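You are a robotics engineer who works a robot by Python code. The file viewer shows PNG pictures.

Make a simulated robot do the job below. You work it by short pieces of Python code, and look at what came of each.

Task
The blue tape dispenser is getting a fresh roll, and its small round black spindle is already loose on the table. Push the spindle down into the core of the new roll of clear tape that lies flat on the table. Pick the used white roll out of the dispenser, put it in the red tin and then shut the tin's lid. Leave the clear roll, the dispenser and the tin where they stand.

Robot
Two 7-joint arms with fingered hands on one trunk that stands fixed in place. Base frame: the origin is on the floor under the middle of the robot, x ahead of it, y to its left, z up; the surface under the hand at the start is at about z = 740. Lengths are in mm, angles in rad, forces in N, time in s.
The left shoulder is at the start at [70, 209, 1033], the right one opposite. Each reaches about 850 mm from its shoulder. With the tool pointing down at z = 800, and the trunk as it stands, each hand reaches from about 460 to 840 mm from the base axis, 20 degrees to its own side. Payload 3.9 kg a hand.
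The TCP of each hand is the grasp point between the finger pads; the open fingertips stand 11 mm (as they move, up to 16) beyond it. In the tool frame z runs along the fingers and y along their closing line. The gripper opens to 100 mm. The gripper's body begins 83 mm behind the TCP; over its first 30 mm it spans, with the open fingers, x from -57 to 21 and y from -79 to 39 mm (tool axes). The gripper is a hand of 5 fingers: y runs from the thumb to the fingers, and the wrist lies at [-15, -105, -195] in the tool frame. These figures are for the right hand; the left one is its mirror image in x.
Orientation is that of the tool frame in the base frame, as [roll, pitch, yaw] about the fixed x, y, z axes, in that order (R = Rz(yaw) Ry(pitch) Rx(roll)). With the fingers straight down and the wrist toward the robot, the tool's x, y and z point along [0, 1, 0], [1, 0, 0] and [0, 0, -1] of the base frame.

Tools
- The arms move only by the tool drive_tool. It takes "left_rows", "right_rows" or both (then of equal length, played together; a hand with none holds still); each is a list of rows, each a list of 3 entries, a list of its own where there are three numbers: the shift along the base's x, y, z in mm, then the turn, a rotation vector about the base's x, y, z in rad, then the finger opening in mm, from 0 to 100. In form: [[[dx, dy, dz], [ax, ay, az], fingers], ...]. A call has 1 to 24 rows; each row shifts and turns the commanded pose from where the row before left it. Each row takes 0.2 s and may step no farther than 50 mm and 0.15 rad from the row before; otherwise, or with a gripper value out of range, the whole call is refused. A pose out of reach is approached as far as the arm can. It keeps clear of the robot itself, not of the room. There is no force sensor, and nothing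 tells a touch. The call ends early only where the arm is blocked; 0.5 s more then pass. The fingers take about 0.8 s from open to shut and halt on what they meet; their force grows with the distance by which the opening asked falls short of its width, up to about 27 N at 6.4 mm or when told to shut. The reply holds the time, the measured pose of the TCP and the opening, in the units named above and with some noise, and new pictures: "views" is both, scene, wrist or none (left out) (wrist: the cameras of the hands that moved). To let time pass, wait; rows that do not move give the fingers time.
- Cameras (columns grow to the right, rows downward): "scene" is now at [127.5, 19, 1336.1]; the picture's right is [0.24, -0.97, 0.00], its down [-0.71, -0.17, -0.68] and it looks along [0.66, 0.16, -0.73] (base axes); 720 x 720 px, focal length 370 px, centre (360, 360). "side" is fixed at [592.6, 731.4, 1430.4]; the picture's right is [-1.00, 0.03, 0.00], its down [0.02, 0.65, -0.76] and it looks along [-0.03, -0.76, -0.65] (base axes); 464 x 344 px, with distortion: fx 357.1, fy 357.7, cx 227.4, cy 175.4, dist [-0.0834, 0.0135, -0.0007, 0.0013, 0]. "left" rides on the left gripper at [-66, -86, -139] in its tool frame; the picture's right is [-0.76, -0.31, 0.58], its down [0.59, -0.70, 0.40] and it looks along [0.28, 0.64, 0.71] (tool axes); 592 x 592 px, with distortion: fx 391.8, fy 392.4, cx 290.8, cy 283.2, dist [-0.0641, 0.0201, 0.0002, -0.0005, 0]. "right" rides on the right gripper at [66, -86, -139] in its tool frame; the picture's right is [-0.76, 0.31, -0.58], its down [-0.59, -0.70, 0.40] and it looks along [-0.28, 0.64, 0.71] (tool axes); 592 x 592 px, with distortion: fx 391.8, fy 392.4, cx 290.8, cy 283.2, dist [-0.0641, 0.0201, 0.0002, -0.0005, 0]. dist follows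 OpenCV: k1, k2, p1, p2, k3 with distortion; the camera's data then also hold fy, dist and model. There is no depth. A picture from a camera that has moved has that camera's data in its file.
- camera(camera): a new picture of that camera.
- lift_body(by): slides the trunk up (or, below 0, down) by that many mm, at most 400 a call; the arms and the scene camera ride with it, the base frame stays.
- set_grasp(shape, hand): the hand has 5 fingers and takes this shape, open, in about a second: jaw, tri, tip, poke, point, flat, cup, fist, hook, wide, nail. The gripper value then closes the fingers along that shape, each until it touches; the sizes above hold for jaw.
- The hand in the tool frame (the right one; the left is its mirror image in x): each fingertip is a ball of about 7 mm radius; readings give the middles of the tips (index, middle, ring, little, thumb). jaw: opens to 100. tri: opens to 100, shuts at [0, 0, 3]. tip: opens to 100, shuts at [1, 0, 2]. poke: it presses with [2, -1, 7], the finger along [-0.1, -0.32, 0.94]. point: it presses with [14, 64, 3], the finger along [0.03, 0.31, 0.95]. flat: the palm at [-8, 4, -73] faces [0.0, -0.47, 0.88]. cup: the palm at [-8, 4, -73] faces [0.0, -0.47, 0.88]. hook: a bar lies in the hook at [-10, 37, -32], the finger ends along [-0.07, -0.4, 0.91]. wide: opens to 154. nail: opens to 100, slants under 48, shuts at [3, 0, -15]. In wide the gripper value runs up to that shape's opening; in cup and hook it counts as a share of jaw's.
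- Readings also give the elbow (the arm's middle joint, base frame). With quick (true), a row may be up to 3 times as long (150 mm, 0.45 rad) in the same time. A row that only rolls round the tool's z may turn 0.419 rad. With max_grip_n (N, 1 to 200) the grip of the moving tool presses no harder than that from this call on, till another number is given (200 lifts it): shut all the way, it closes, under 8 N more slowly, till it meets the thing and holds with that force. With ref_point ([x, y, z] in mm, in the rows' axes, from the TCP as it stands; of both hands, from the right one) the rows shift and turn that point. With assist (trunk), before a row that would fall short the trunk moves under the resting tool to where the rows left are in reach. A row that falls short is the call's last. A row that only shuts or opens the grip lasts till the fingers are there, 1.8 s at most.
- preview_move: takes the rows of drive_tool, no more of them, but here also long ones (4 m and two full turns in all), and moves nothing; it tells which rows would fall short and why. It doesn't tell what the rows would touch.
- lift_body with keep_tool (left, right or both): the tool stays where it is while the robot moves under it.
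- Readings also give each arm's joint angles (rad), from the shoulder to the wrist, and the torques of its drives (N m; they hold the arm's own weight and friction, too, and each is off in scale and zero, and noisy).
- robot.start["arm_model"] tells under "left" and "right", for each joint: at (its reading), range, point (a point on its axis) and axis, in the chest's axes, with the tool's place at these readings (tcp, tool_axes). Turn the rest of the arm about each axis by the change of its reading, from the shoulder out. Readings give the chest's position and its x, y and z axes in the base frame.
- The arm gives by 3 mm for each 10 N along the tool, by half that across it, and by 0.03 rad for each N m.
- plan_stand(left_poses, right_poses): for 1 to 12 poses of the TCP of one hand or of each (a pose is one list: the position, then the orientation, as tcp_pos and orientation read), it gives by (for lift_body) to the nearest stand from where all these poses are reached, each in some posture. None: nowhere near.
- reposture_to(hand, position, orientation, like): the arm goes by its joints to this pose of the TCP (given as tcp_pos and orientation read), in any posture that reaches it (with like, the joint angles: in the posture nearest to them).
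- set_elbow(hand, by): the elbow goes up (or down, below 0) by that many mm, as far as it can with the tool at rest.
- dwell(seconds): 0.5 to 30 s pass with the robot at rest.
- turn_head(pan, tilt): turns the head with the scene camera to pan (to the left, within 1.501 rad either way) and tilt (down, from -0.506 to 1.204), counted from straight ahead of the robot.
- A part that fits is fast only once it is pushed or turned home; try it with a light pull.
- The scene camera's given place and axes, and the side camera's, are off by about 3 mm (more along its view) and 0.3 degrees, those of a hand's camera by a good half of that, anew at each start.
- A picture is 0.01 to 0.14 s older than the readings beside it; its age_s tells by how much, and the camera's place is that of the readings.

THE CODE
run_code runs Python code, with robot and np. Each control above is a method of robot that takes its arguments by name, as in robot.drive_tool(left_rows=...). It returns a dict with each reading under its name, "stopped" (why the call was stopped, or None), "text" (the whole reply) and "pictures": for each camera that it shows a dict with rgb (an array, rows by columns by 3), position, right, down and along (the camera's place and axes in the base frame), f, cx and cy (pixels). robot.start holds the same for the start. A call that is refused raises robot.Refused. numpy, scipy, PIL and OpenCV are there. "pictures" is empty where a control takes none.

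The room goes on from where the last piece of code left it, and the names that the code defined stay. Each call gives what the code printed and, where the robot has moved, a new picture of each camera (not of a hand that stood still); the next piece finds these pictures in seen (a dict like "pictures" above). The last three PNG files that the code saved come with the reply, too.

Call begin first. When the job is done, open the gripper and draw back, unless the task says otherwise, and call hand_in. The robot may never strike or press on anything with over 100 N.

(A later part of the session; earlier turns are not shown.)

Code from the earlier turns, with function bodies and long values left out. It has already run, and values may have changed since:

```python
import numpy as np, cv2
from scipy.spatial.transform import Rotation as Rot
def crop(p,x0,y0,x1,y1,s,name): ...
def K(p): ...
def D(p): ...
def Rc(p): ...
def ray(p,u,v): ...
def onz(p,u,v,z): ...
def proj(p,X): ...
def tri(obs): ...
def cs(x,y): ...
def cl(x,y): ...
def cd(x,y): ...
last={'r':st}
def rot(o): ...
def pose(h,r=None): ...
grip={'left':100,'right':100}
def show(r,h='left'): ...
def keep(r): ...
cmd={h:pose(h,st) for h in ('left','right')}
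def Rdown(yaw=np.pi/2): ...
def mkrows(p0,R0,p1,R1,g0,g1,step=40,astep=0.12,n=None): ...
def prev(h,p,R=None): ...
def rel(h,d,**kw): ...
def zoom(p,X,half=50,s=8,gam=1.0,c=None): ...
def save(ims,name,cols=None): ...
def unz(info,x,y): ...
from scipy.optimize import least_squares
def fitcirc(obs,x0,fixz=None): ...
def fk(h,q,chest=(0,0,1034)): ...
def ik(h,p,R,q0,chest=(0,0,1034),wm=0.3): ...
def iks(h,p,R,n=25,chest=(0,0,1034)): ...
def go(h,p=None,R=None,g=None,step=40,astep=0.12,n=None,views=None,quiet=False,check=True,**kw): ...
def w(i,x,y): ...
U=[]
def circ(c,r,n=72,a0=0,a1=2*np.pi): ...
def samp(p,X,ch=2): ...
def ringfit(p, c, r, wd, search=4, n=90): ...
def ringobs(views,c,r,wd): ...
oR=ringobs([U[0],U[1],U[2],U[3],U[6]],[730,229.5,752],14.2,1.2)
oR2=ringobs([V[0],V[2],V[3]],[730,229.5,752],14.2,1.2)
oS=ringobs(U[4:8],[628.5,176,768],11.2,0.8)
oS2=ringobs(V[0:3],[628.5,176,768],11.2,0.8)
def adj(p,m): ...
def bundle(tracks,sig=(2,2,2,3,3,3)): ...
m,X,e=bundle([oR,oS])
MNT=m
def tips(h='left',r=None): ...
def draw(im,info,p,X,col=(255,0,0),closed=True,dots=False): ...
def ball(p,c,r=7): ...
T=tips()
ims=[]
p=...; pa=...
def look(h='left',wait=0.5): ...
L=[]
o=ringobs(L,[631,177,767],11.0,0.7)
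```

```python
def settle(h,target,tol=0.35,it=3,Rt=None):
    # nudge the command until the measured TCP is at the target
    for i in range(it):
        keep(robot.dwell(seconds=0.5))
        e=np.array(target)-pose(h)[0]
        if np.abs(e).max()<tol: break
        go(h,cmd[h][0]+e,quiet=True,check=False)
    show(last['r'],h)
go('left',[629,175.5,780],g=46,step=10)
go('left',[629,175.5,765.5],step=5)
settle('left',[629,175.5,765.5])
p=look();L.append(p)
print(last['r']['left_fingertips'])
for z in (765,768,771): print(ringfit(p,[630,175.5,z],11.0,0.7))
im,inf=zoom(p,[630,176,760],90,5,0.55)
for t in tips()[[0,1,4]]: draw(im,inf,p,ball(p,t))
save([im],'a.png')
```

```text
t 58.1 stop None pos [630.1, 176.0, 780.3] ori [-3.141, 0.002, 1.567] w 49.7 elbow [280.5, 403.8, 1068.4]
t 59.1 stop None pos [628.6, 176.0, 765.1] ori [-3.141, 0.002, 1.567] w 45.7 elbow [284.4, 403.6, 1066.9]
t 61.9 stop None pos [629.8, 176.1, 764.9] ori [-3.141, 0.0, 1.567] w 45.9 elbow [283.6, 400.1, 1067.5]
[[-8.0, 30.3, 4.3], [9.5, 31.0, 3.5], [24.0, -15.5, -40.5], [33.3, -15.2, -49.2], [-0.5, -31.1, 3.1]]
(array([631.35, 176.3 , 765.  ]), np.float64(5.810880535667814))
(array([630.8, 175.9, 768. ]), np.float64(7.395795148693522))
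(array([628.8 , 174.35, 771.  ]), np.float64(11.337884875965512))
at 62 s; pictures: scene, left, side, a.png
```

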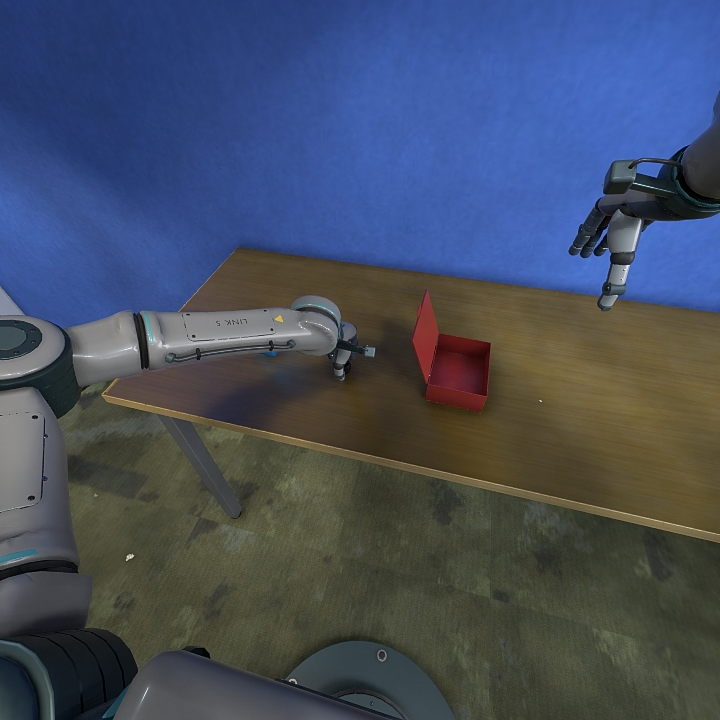

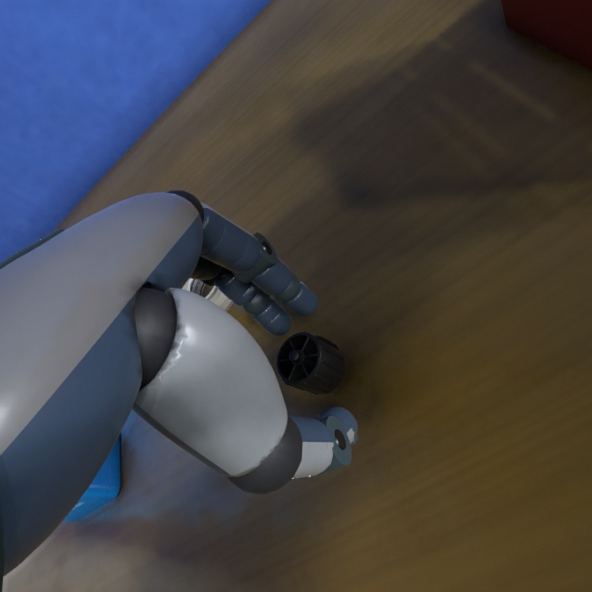

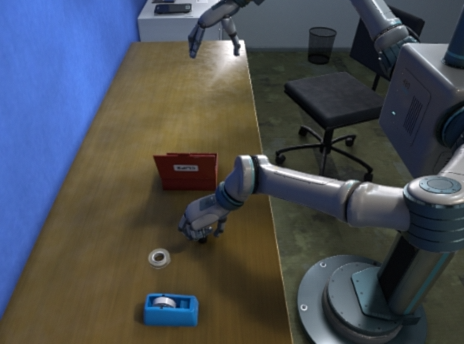

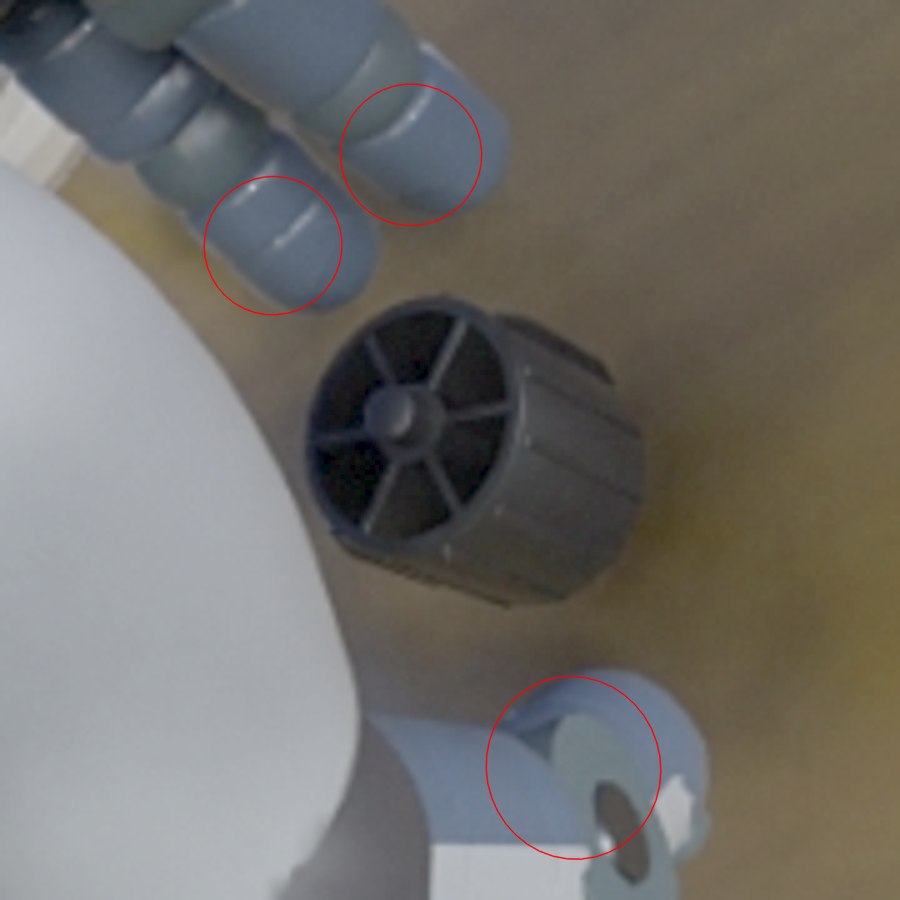

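```python
rel('left',[0,-0.3,2.8])
pre=look()
go('left',g=32,n=3)
p1=look()
go('left',g=0,n=1,max_grip_n=7)
p2=look(wait=1.0); print(last['r']['left_fingertips'],last['r']['left_width'])
save([zoom(p,[630,176,760],70,4,0.55)[0] for p in (pre,p1,p2)],'a.png')
```

```text
t 63.0 stop None pos [629.7, 175.4, 768.0] ori [-3.141, 0.002, 1.567] w 45.9 elbow [283.6, 406.1, 1064.2]
t 65.0 stop None pos [629.7, 175.6, 768.0] ori [-3.141, 0.002, 1.567] w 28.3 elbow [283.6, 406.1, 1064.2]
t 66.4 stop None pos [629.8, 175.6, 768.0] ori [-3.141, 0.002, 1.567] w 19.4 elbow [283.6, 406.1, 1064.2]
[[-8.2, 10.3, 3.2], [8.7, 16.6, 3.6], [23.3, -19.9, -52.3], [32.0, -16.9, -61.0], [0.2, -16.5, 3.2]] 15.3
at 67 s; pictures: scene, left, side, a.png
```

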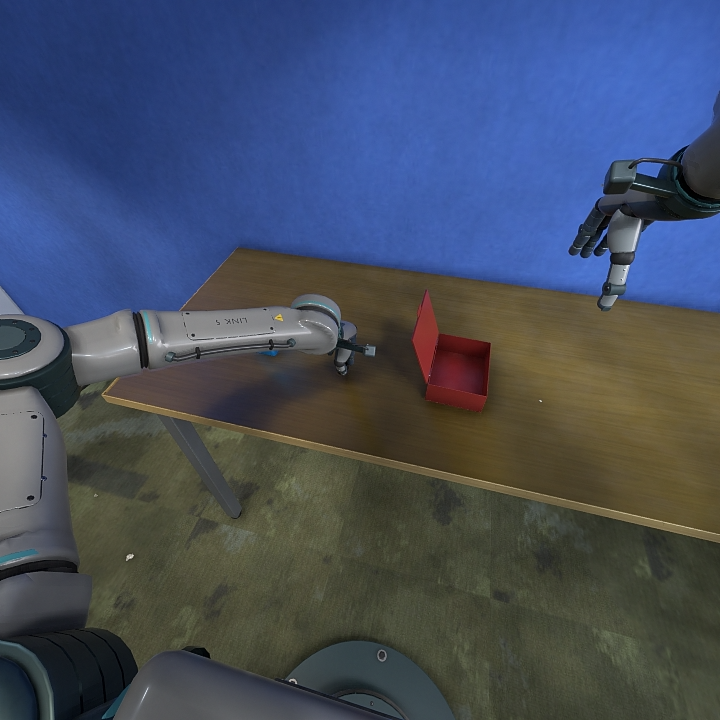

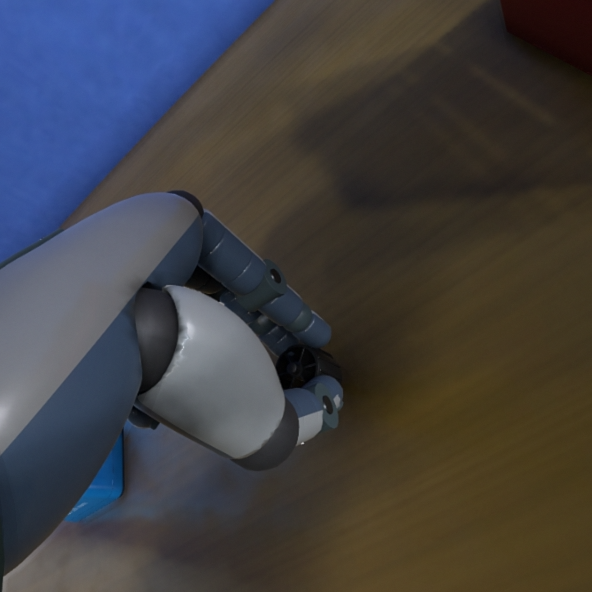

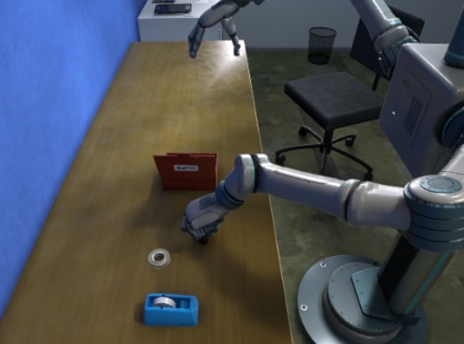

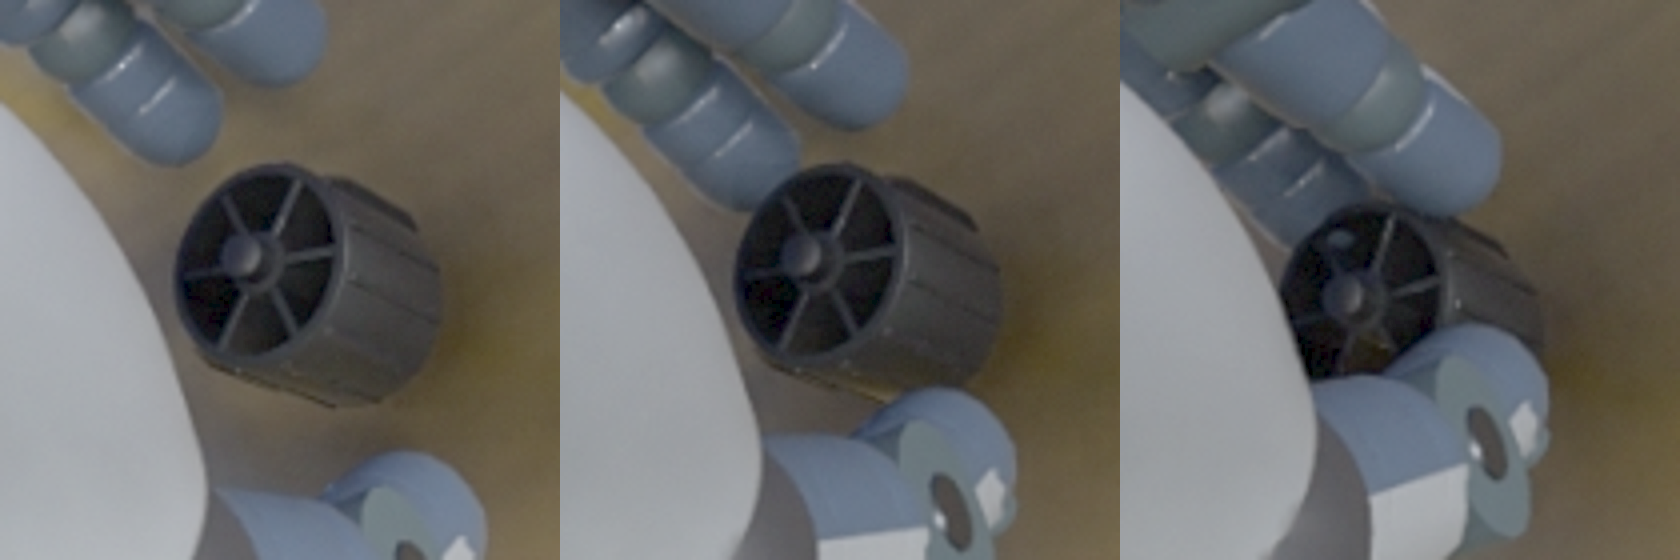

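```python
go('left',g=22,n=1);go('left',g=44,n=4)
p3=look(wait=0.8); print(last['r']['left_fingertips'],last['r']['left_width'])
for p in (pre,p3):
    for z in (765,768,771): print(ringfit(p,[630,177,z],11.2,0.7,search=6))
save([zoom(p,[630,176,760],70,4,0.55)[0] for p in (pre,p2,p3)],'a.png')
```

```text
t 68.5 stop None pos [629.7, 175.6, 768.1] ori [-3.141, 0.002, 1.567] w 20.2 elbow [283.6, 406.1, 1064.2]
t 70.2 stop None pos [629.7, 175.6, 768.0] ori [-3.141, 0.002, 1.567] w 43.0 elbow [283.6, 406.1, 1064.2]
[[-9.2, 28.7, 4.3], [9.2, 29.2, 3.0], [23.1, -16.6, -40.9], [33.2, -15.6, -49.5], [-1.0, -30.2, 2.9]] 43.0
(array([631.7 , 176.45, 765.  ]), np.float64(8.23759840403687))
(array([629.95, 174.75, 768.  ]), np.float64(12.70021383632208))
(array([628.05, 172.5 , 771.  ]), np.float64(15.24729669322208))
(array([629.05, 180.5 , 765.  ]), np.float64(11.09537037042442))
(array([627.3 , 178.85, 768.  ]), np.float64(14.73823041615396))
(array([625.45, 176.9 , 771.  ]), np.float64(16.89175426426399))
at 71 s; pictures: scene, left, side, a.png
```

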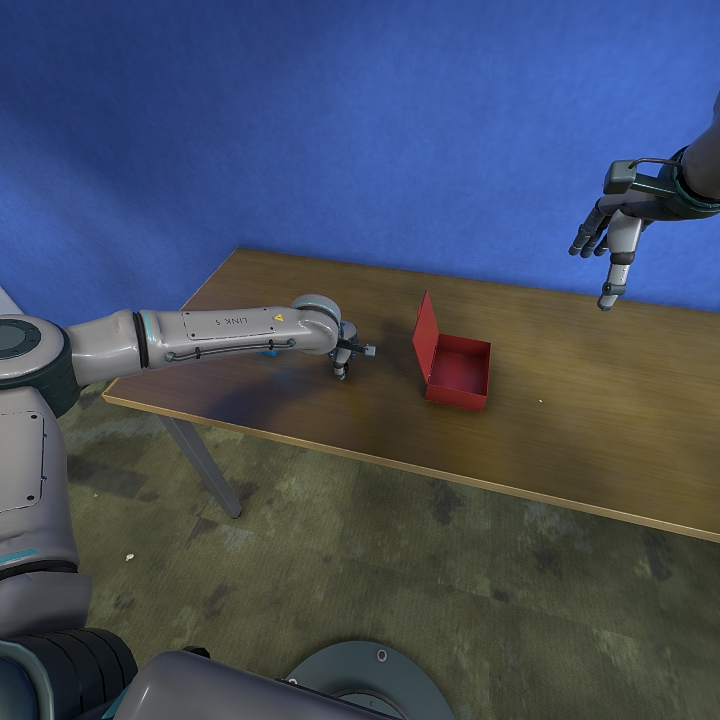

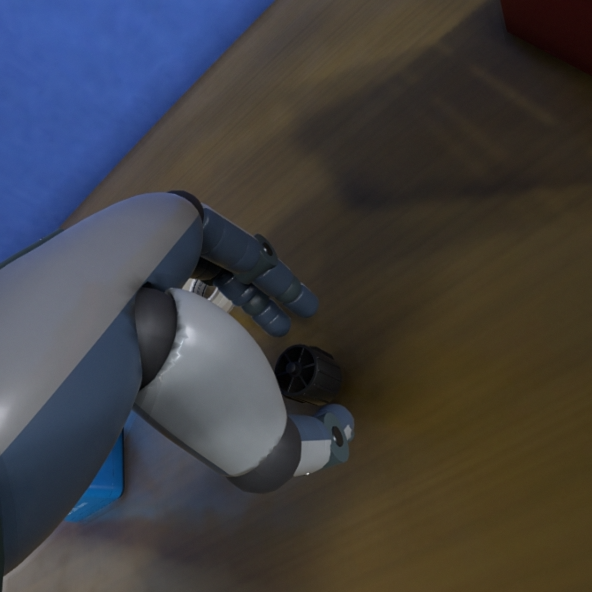

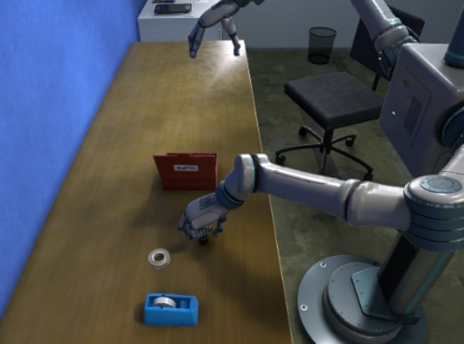

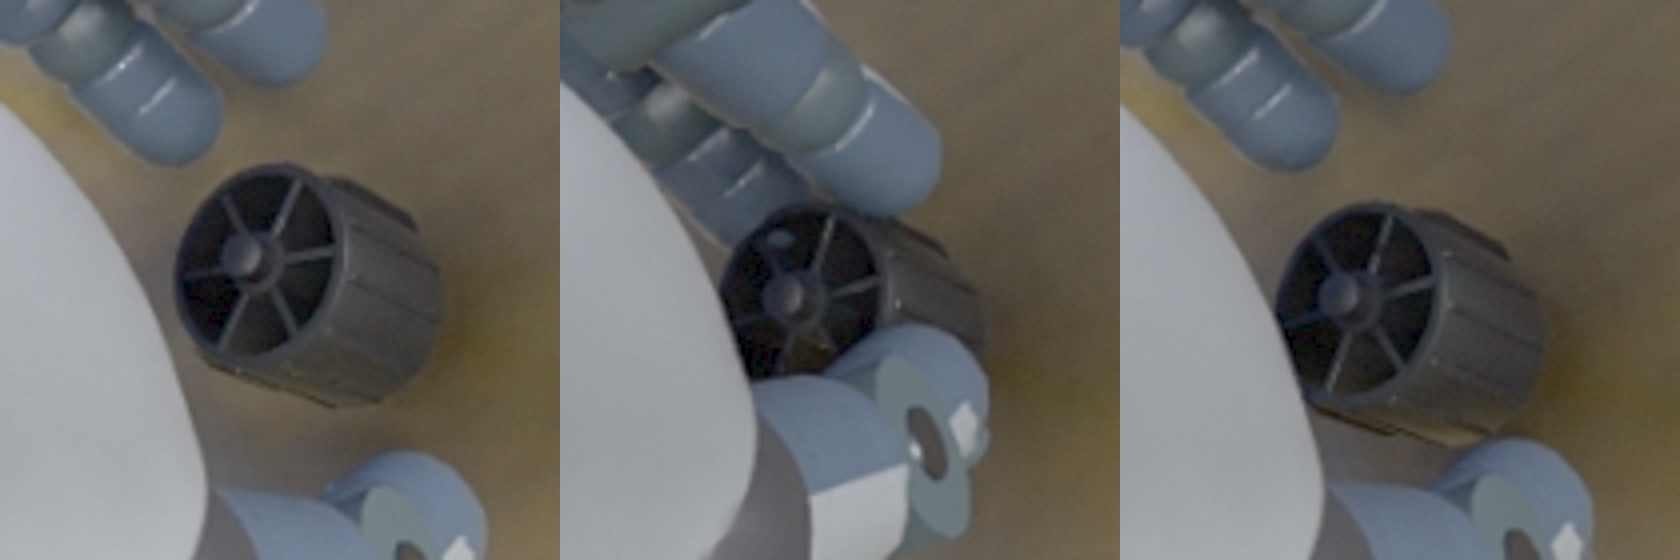

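```python
rel('left',[0.5,6,0],n=2)
pre=look()
print(ringfit(pre,[630,180,764.5],11.4,0.7,search=4))
go('left',g=30,n=3)
go('left',g=20,n=5,max_grip_n=7); p1=look(); print(last['r']['left_fingertips'],last['r']['left_width'])
go('left',g=0,n=1,max_grip_n=7)
p2=look(wait=1.0); print(last['r']['left_fingertips'],last['r']['left_width'])
save([zoom(p,[630,181,760],70,4,0.55)[0] for p in (pre,p1,p2)],'a.png')
```

```text
t 71.7 stop None pos [628.8, 180.9, 768.1] ori [-3.141, 0.0, 1.567] w 43.0 elbow [280.5, 404.3, 1064.4]
(array([629.55, 182.35, 764.5 ]), np.float64(10.203660068887062))
t 73.7 stop None pos [628.9, 180.6, 768.2] ori [-3.141, 0.002, 1.567] w 27.8 elbow [280.5, 404.3, 1064.4]
t 75.4 stop None pos [628.9, 180.6, 768.2] ori [-3.141, 0.002, 1.567] w 22.2 elbow [280.5, 404.3, 1064.4]
[[-7.2, 16.2, 3.0], [9.2, 18.0, 3.7], [23.1, -19.9, -53.5], [31.8, -17.7, -61.4], [0.8, -16.3, 2.6]] 20.9
t 76.4 stop None pos [628.9, 180.6, 768.2] ori [-3.141, 0.002, 1.567] w 21.1 elbow [280.5, 404.3, 1064.4]
[[-8.5, 14.8, 4.5], [9.6, 16.8, 3.1], [23.3, -20.1, -54.7], [31.8, -17.3, -62.6], [0.8, -16.3, 2.6]] 20.4
at 77 s; pictures: scene, left, side, a.png
```

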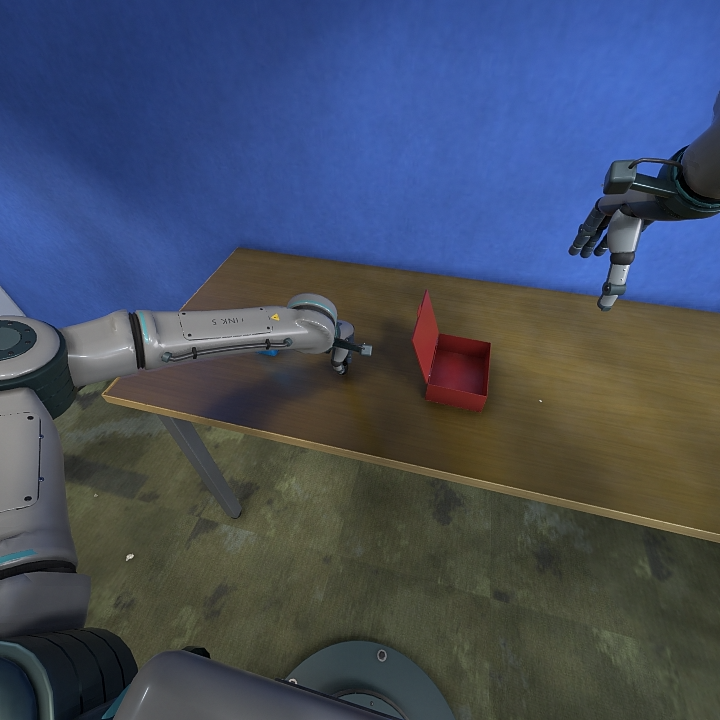

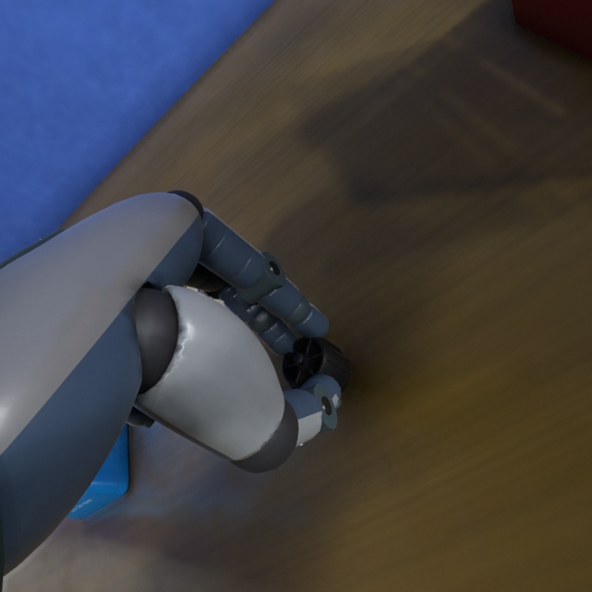

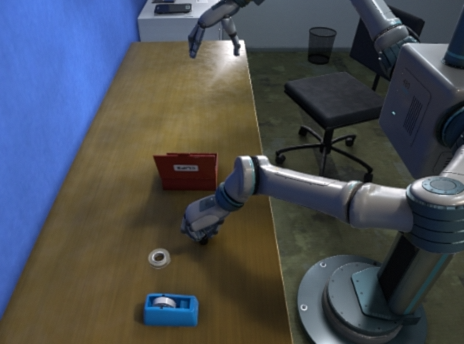

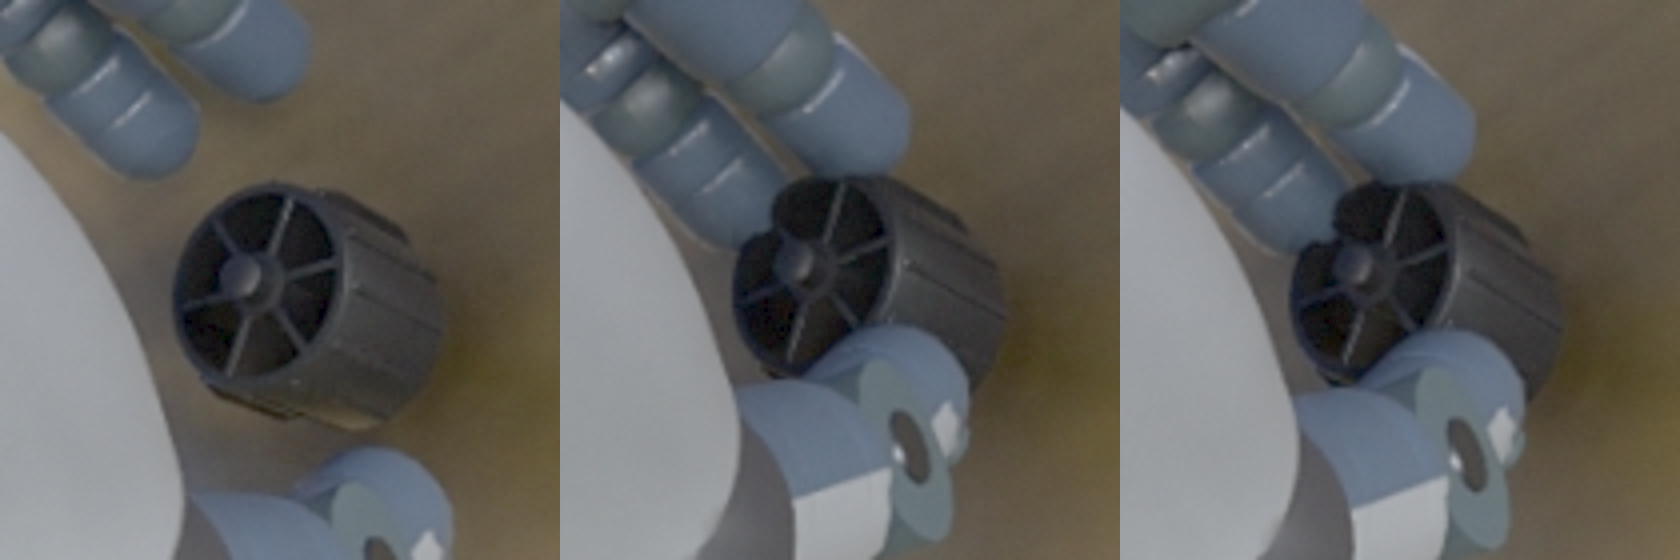

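```python
go('left',g=24,n=1);go('left',g=40,n=4)
p0=look(); print(ringfit(p0,[630,180,764.5],11.4,0.7,search=4))
rel('left',[-0.5,1.0,-3.5],n=2)
pre=look(); show(last['r'])
print(ringfit(pre,[630,180,764.5],11.4,0.7,search=4))
save([zoom(p,[630,181,760],70,4,0.55)[0] for p in (p0,pre)],'a.png')
```

```text
t 78.1 stop None pos [628.9, 180.6, 768.2] ori [-3.141, 0.002, 1.567] w 22.6 elbow [280.5, 404.3, 1064.4]
t 79.9 stop None pos [628.9, 180.6, 768.2] ori [-3.141, 0.002, 1.567] w 36.6 elbow [280.5, 404.3, 1064.4]
(array([628.9 , 182.75, 764.5 ]), np.float64(8.854954993055337))
t 81.1 stop None pos [629.8, 182.3, 764.6] ori [-3.141, 0.002, 1.567] w 36.7 elbow [279.3, 405.5, 1066.1]
t 81.6 stop None pos [629.7, 182.4, 764.4] ori [-3.141, 0.002, 1.567] w 36.7 elbow [279.3, 405.5, 1066.1]
(array([628.  , 181.75, 764.5 ]), np.float64(11.59819385711339))
at 82 s; pictures: scene, left, side, a.png
```

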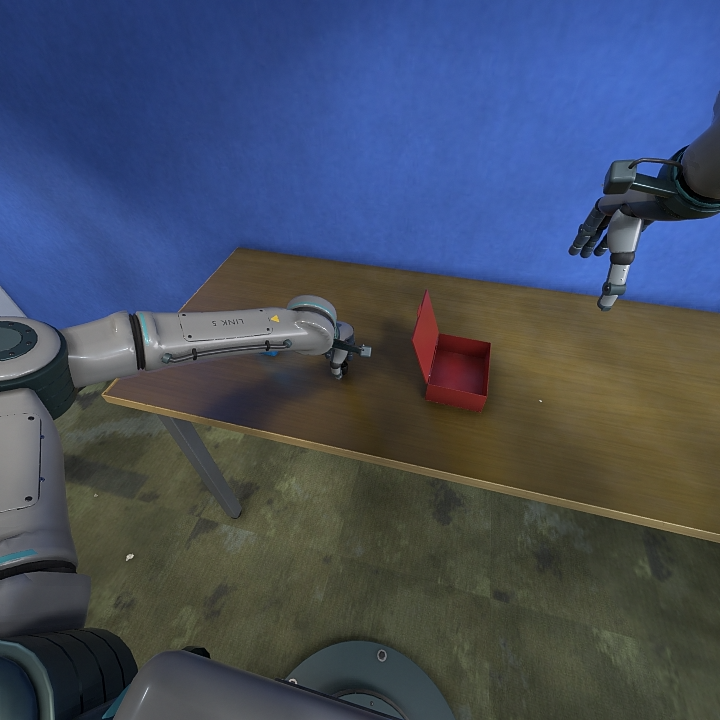

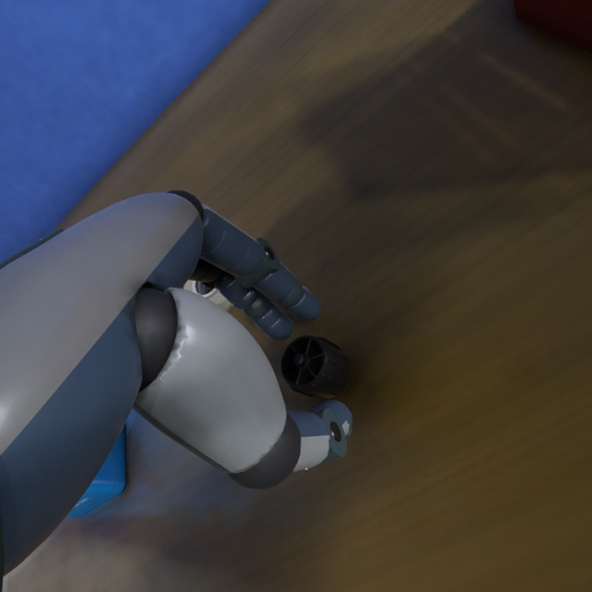

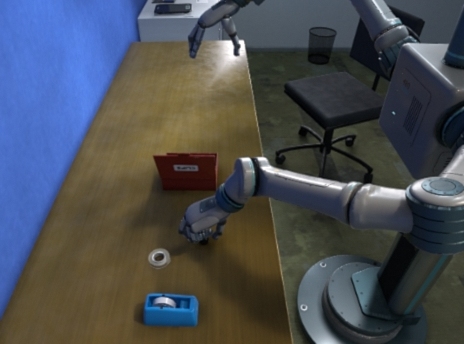

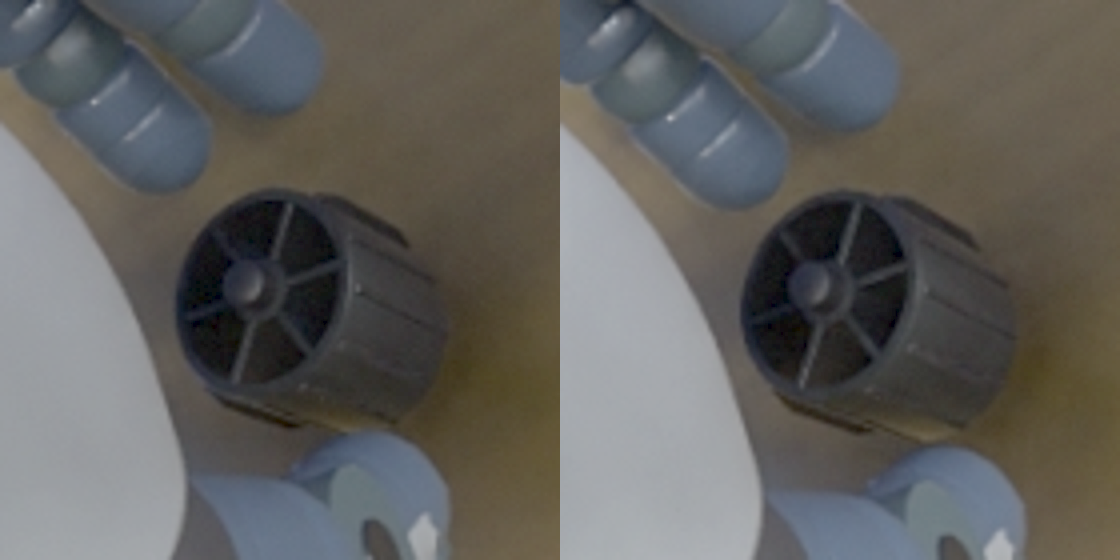

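```python
def intool(p,X,h='left'):
    t,R=pose(h,p['rd']); return R.inv().apply(np.array(X)-t)
for i in range(4):
    X,s=ringfit(pre,[629,182,764.5],11.4,0.7,search=4); d=intool(pre,X); print('tool',d)
    e=np.array([d[1]-1.5,d[0]-0.3,0])
    if np.abs(e).max()<0.5: break
    rel('left',e*0.9,n=2); pre=look()
```

```text
tool [-0.66 -1.7  -0.1 ]
t 82.3 stop None pos [626.7, 181.6, 765.9] ori [-3.141, 0.002, 1.567] w 36.7 elbow [278.1, 408.0, 1066.6]
tool [0.46 2.2  1.4 ]
t 83.4 stop None pos [628.0, 181.7, 764.7] ori [-3.141, 0.002, 1.567] w 36.7 elbow [278.1, 408.0, 1066.6]
tool [-0.75  0.1   0.1 ]
t 84.6 stop None pos [624.9, 180.5, 763.7] ori [-3.141, 0.002, 1.567] w 36.7 elbow [278.1, 408.0, 1066.6]
tool [ 2.32  5.79 -0.71]
t 85.8 stop None pos [628.9, 182.2, 763.6] ori [-3.139, 0.002, 1.567] w 36.7 elbow [279.1, 405.8, 1064.8]
at 86 s; pictures: scene, side
```

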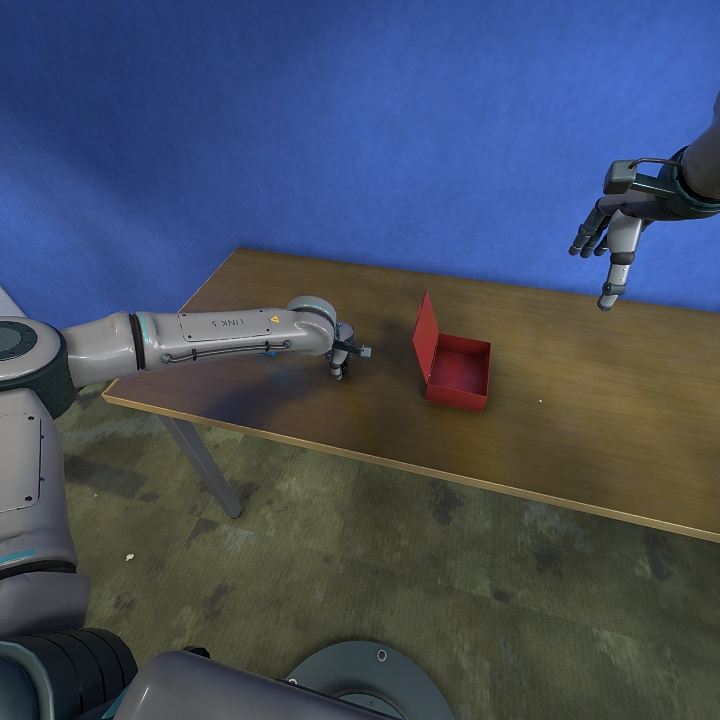

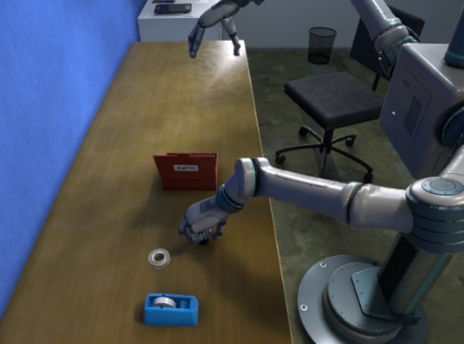

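```python
def mount(ps,h='left'):
    pos=[];Rs=[]
    for p in ps:
        t,R=pose(h,p['rd']); pos.append(R.inv().apply(p['position']-t)); Rs.append(Rot.from_matrix(R.as_matrix().T@Rc(p).T))
    return np.mean(pos,0),Rot.concatenate(Rs).mean(),np.std(pos,0)
MP,MR,sd=mount(L+[pre,p0,p1,p2,p3]); print(MP,sd,MR.as_matrix())
def vcam(p,t,R):
    q=dict(p); q['position']=np.array(t)+R.apply(MP); M=(R*MR).as_matrix(); q['right'],q['down'],q['along']=M.T; return q
print(cmd['left'][0])
def rel_ring(p,dz,r=11.4,wd=0.7,c=(0,0),search=5):
    q=vcam(p,[0,0,0],Rdown()); return ringfit(q,[c[0],c[1],dz],r,wd,search=search)
print('now',rel_ring(pre,0.0))
print('held',rel_ring(p2,-3.5),rel_ring(p1,-3.5))
```

```text
[ -65.94  -85.8  -139.46] [0.94 0.76 0.84] [[-0.76  0.59  0.29]
 [-0.31 -0.7   0.64]
 [ 0.58  0.4   0.71]]
[630.06 181.96 764.2 ]
now (array([0.7, 0.6, 0. ]), np.float64(7.970170305350425))
held (array([ 1.85,  0.9 , -3.5 ]), np.float64(9.275853292649776)) (array([ 1.8,  0.9, -3.5]), np.float64(9.545867178943288))
at 86 s; pictures: none, as the robot has not moved
```

```python
MP=np.array([-66,-86,-139.])
rel('left',[-0.6,0,0],n=1); pre=look(); print(rel_ring(pre,0.0))
go('left',g=28,n=3)
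go('left',g=19,n=5,max_grip_n=7); p1=look(); print(last['r']['left_fingertips'],last['r']['left_width'])
go('left',g=0,n=1,max_grip_n=8)
p2=look(wait=1.0); print(last['r']['left_fingertips'],last['r']['left_width'])
print(rel_ring(p2,0.0))
save([zoom(p,None,70,4,0.55,c=(315,365))[0] for p in (pre,p1,p2)],'a.png')
zg=cmd['left'][0].copy()
```

```text
t 86.6 stop None pos [629.0, 182.3, 763.6] ori [-3.141, 0.002, 1.567] w 36.7 elbow [279.1, 405.8, 1064.8]
(array([0.2 , 0.05, 0.  ]), np.float64(9.573122211768082))
t 88.6 stop None pos [629.0, 182.3, 763.7] ori [-3.141, 0.002, 1.567] w 27.5 elbow [279.1, 405.8, 1064.8]
t 90.5 stop None pos [629.0, 182.3, 763.7] ori [-3.141, 0.002, 1.567] w 19.6 elbow [279.1, 405.8, 1064.8]
[[-7.6, 15.7, 4.3], [8.4, 15.8, 5.1], [24.3, -16.9, -40.3], [33.3, -15.5, -48.5], [0.0, -17.9, 2.4]] 21.2
t 91.9 stop None pos [629.0, 182.3, 763.7] ori [-3.141, 0.002, 1.567] w 8.0 elbow [279.1, 405.8, 1064.8]
[[-9.1, 6.1, 1.7], [8.7, 4.2, 4.9], [24.3, -16.9, -40.3], [33.3, -15.5, -48.5], [0.1, -5.9, 3.7]] 0.0
(array([-1.05,  1.55,  0.  ]), np.float64(11.470760991277082))
at 93 s; pictures: scene, left, side, a.png
```

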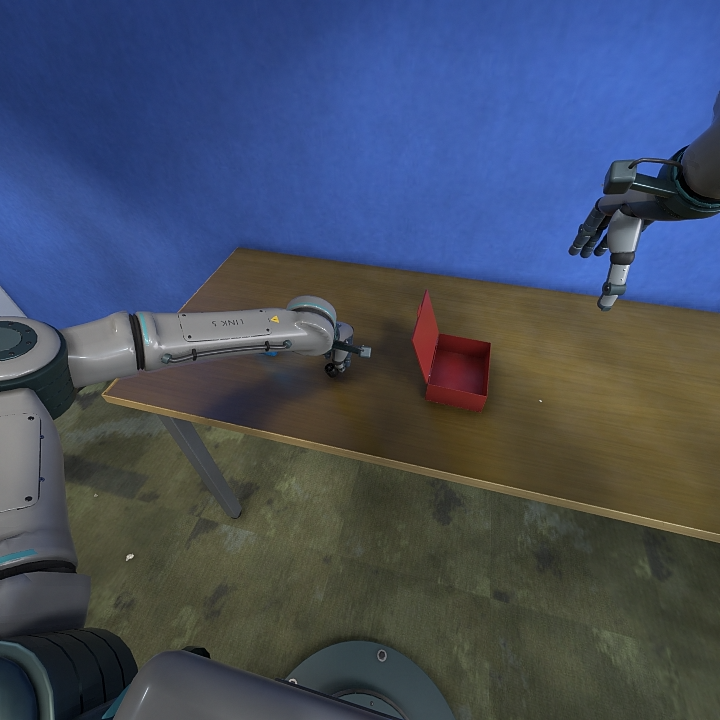

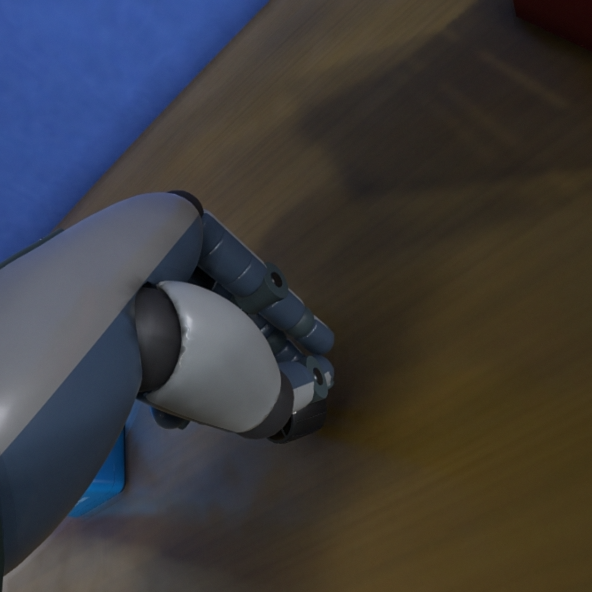

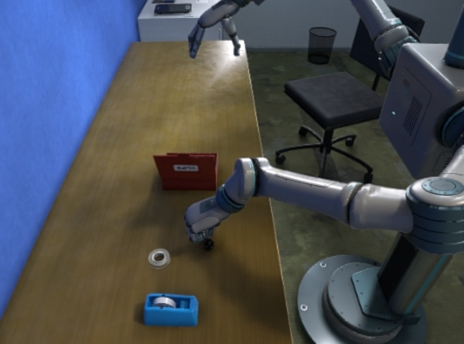

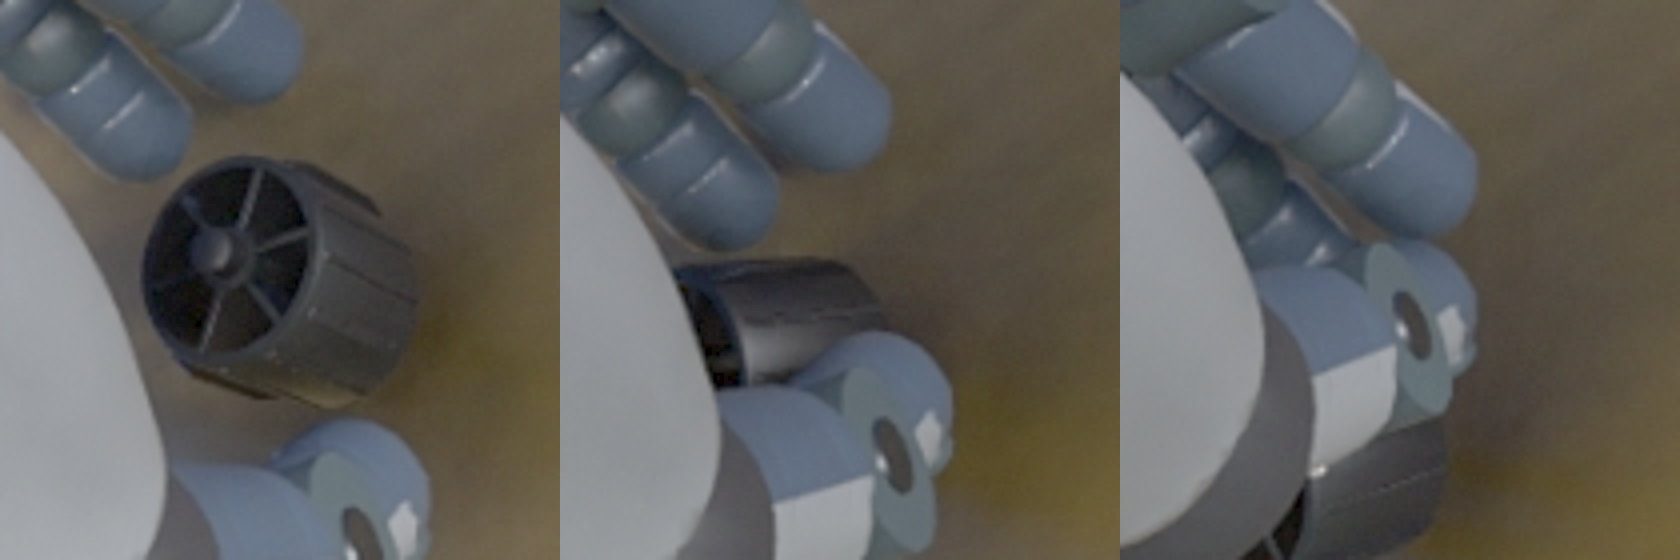

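```python
rel('left',[2,-3,12],n=3); rel('left',[0,0,25],n=3)
go('left',g=100,n=4)
go('left',[615,200,810]); A=[look()]
go('left',[560,190,800]); A.append(look())
go('left',[650,240,800]); A.append(look())
save([zoom(p,[615,195,752],60,4,0.55)[0] for p in A],'a.png')
```

```text
t 94.0 stop None pos [630.3, 179.7, 776.4] ori [-3.141, 0.002, 1.567] w 0.0 elbow [280.9, 402.4, 1072.5]
t 95.1 stop None pos [630.5, 178.7, 800.8] ori [-3.141, 0.0, 1.567] w 0.0 elbow [274.0, 405.4, 1078.9]
t 98.1 stop None pos [630.4, 178.5, 800.4] ori [-3.141, 0.002, 1.567] w 99.5 elbow [274.0, 405.4, 1078.9]
t 98.8 stop None pos [613.7, 200.2, 809.7] ori [3.141, 0.004, 1.567] w 99.6 elbow [253.3, 427.2, 1079.7]
t 100.1 stop None pos [561.6, 190.8, 799.8] ori [3.141, 0.002, 1.569] w 99.6 elbow [231.9, 443.0, 1076.6]
t 101.6 stop None pos [650.2, 239.7, 799.7] ori [-3.137, 0.001, 1.571] w 99.6 elbow [259.5, 421.3, 1074.2]
at 102 s; pictures: scene, left, side, a.png
```

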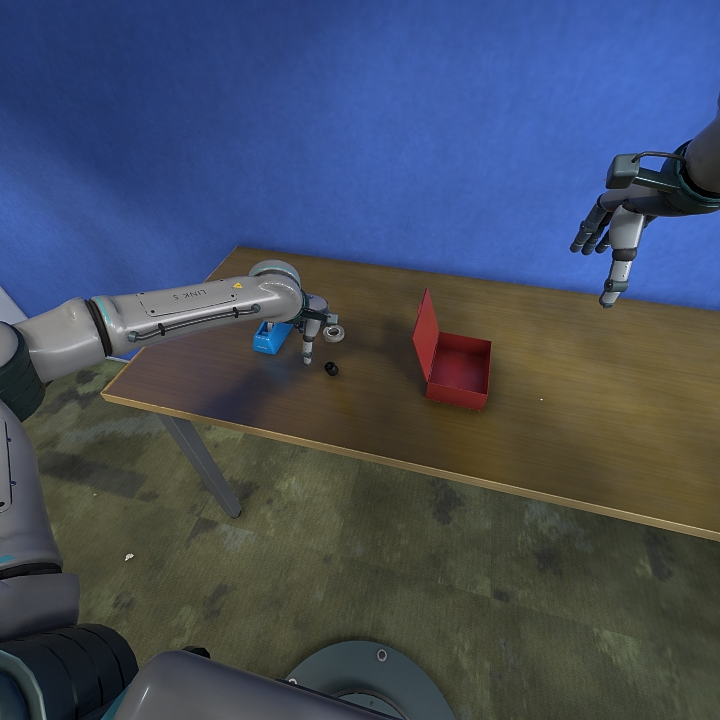

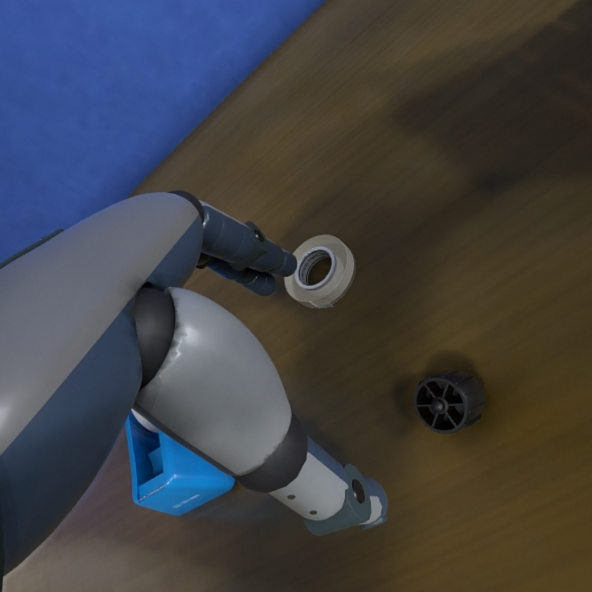

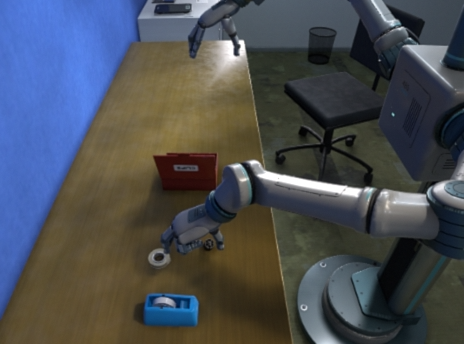

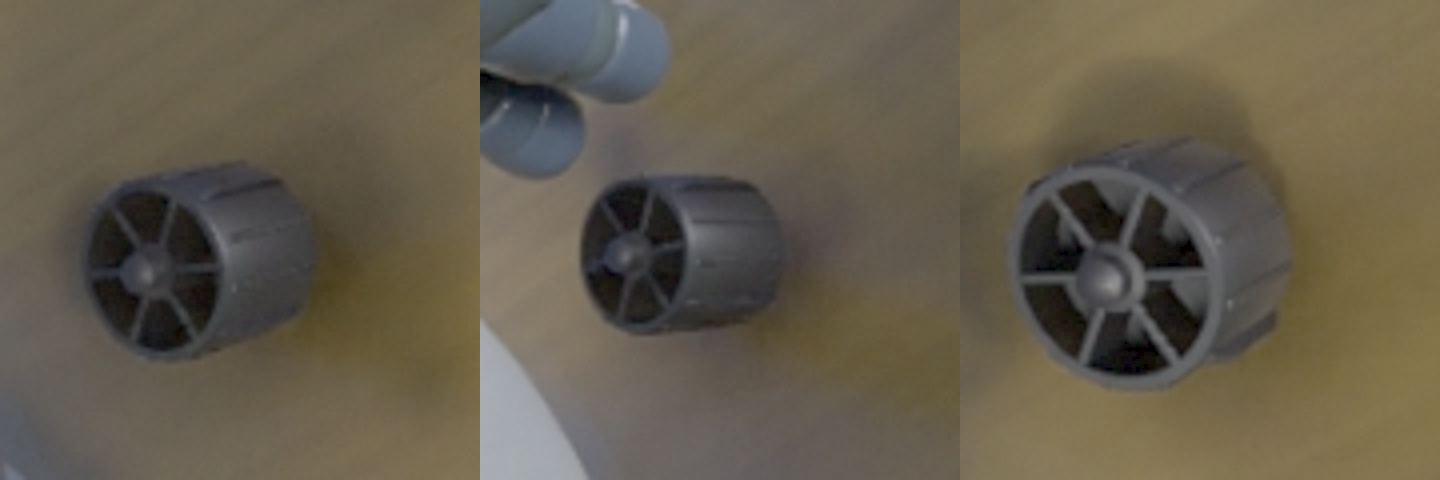

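```python
def vc(p,h='left'):
    t,R=pose(h,p['rd']); q=vcam(p,t,R); q['position']=(q['position']+p['position'])/2; return q
A=[vc(p) if 'done' not in p else p for p in A]
iA=[(int(0),0,4)]*3
iA=[]
for p in A: iA.append(zoom(p,[615,195,752],60,4)[1])
def frame(ax):
    ax=np.array(ax,float);ax/=np.linalg.norm(ax);a=np.cross([0,1,0],ax);a/=np.linalg.norm(a);return a,np.cross(ax,a),ax
def circ3(c,ax,r,n=72,ph=0):
    a,b,_=frame(ax);t=ph+np.linspace(0,2*np.pi,n,endpoint=False);return np.array(c)+r*(np.outer(np.cos(t),a)+np.outer(np.sin(t),b))
save([zoom(p,[613,199,755],40,7,0.5)[0] for p in A],'a.png')
iA=[zoom(p,[613,199,755],40,7,0.5)[1] for p in A]
```

```text
at 102 s; pictures: a.png
```

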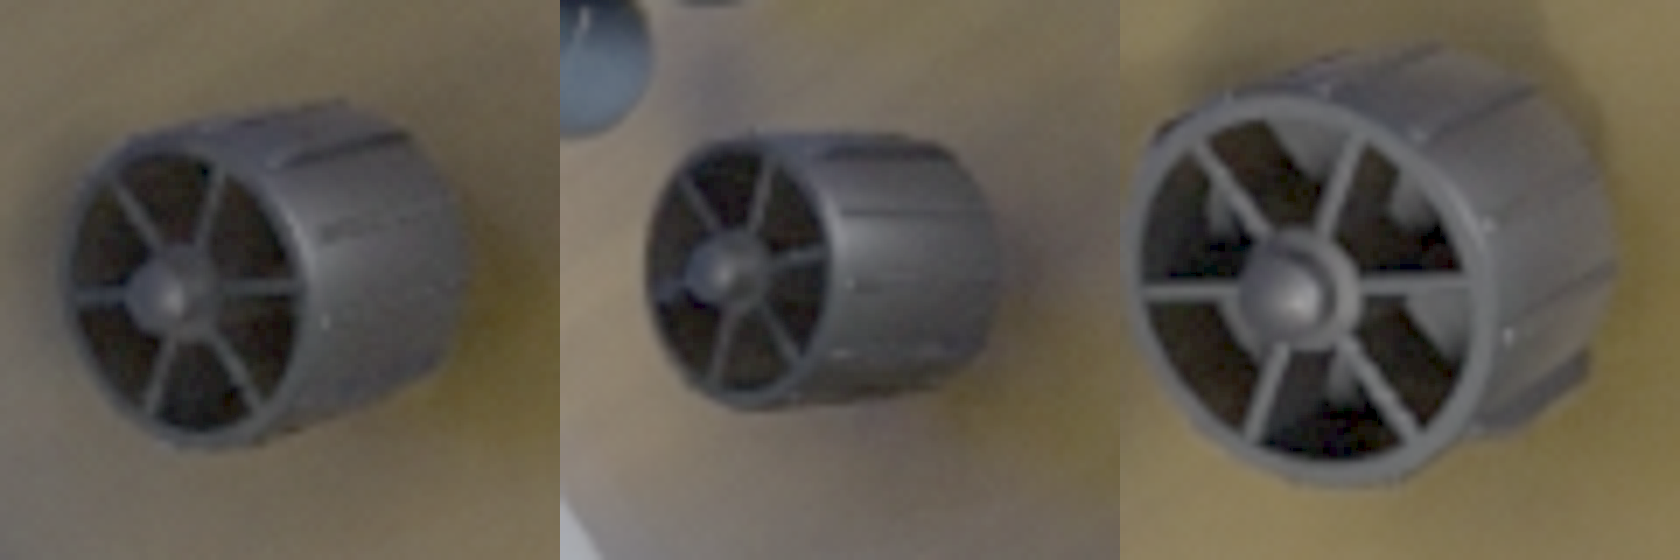

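```python
spk=[[(114,182),(222,170),(300,288),(259,416),(151,416),(75,297)],
[(122,177),(210,158),(268,253),(242,362),(156,382),(96,294)],
[(77,149),(241,134),(350,281),(292,437),(131,443),(23,291)]]
pin=[(160,297),(152,273),(162,292)]
bot=[[(450,200),(467,270),(450,345)],[(430,220),(440,280),(420,350)],[(470,170),(495,260)]]
def res(x):
    c=x[:3];ax=np.array([x[3],x[4],1.]);ax/=np.linalg.norm(ax);ri,ph,hp,H=x[5:9];o=[]
    for i,p in enumerate(A):
        d=x[9+3*i:12+3*i];o+=list(d/0.7*0.3)
        Pp=circ3(c+d,ax,ri,6,ph)[::-1]
        o+=list((proj(p,Pp)-[unz(iA[i],*q) for q in spk[i]]).ravel())
        o+=list(proj(p,c+d+ax*hp)[0]-unz(iA[i],*pin[i]))
        B=proj(p,circ3(c+d-ax*H,ax,12.0,720))
        for q in bot[i]: o.append(np.min(np.linalg.norm(B-unz(iA[i],*q),axis=1)))
    return np.array(o)
best=min((least_squares(res,np.r_[610,203,764,-0.3,0.3,10.3,ph,3,20,np.zeros(9)]) for ph in np.arange(6)*np.pi/3),key=lambda s:s.cost)
x=best.x;print(x,best.cost);ax=np.array([x[3],x[4],1.]);ax/=np.linalg.norm(ax);print(ax,np.degrees(np.arccos(ax[2])),np.degrees(np.arctan2(ax[1],ax[0])))
SC,SA,SH=x[:3].copy(),ax,x[8]
print('lowest rim point',circ3(SC-SA*SH,SA,12)[:,2].min())
ims=[]
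for i,p in enumerate(A):
    im,inf=zoom(p,[613,199,755],40,7,0.5);d=x[9+3*i:12+3*i]
    draw(im,inf,p,circ3(SC+d,SA,12),(0,255,0));draw(im,inf,p,circ3(SC+d-SA*SH,SA,12));ims.append(im)
save(ims,'a.png')
```

```text
[612.41 203.02 765.7   -0.24   0.3   10.21   1.12   3.19  20.62  -0.58   0.02  -0.01   0.17   0.04  -0.09   0.4   -0.07   0.12] 3.040307313009236
[-0.23  0.28  0.93] 20.982162695302616 129.64334496982391
lowest rim point 742.1508348422446
at 102 s; pictures: a.png
```

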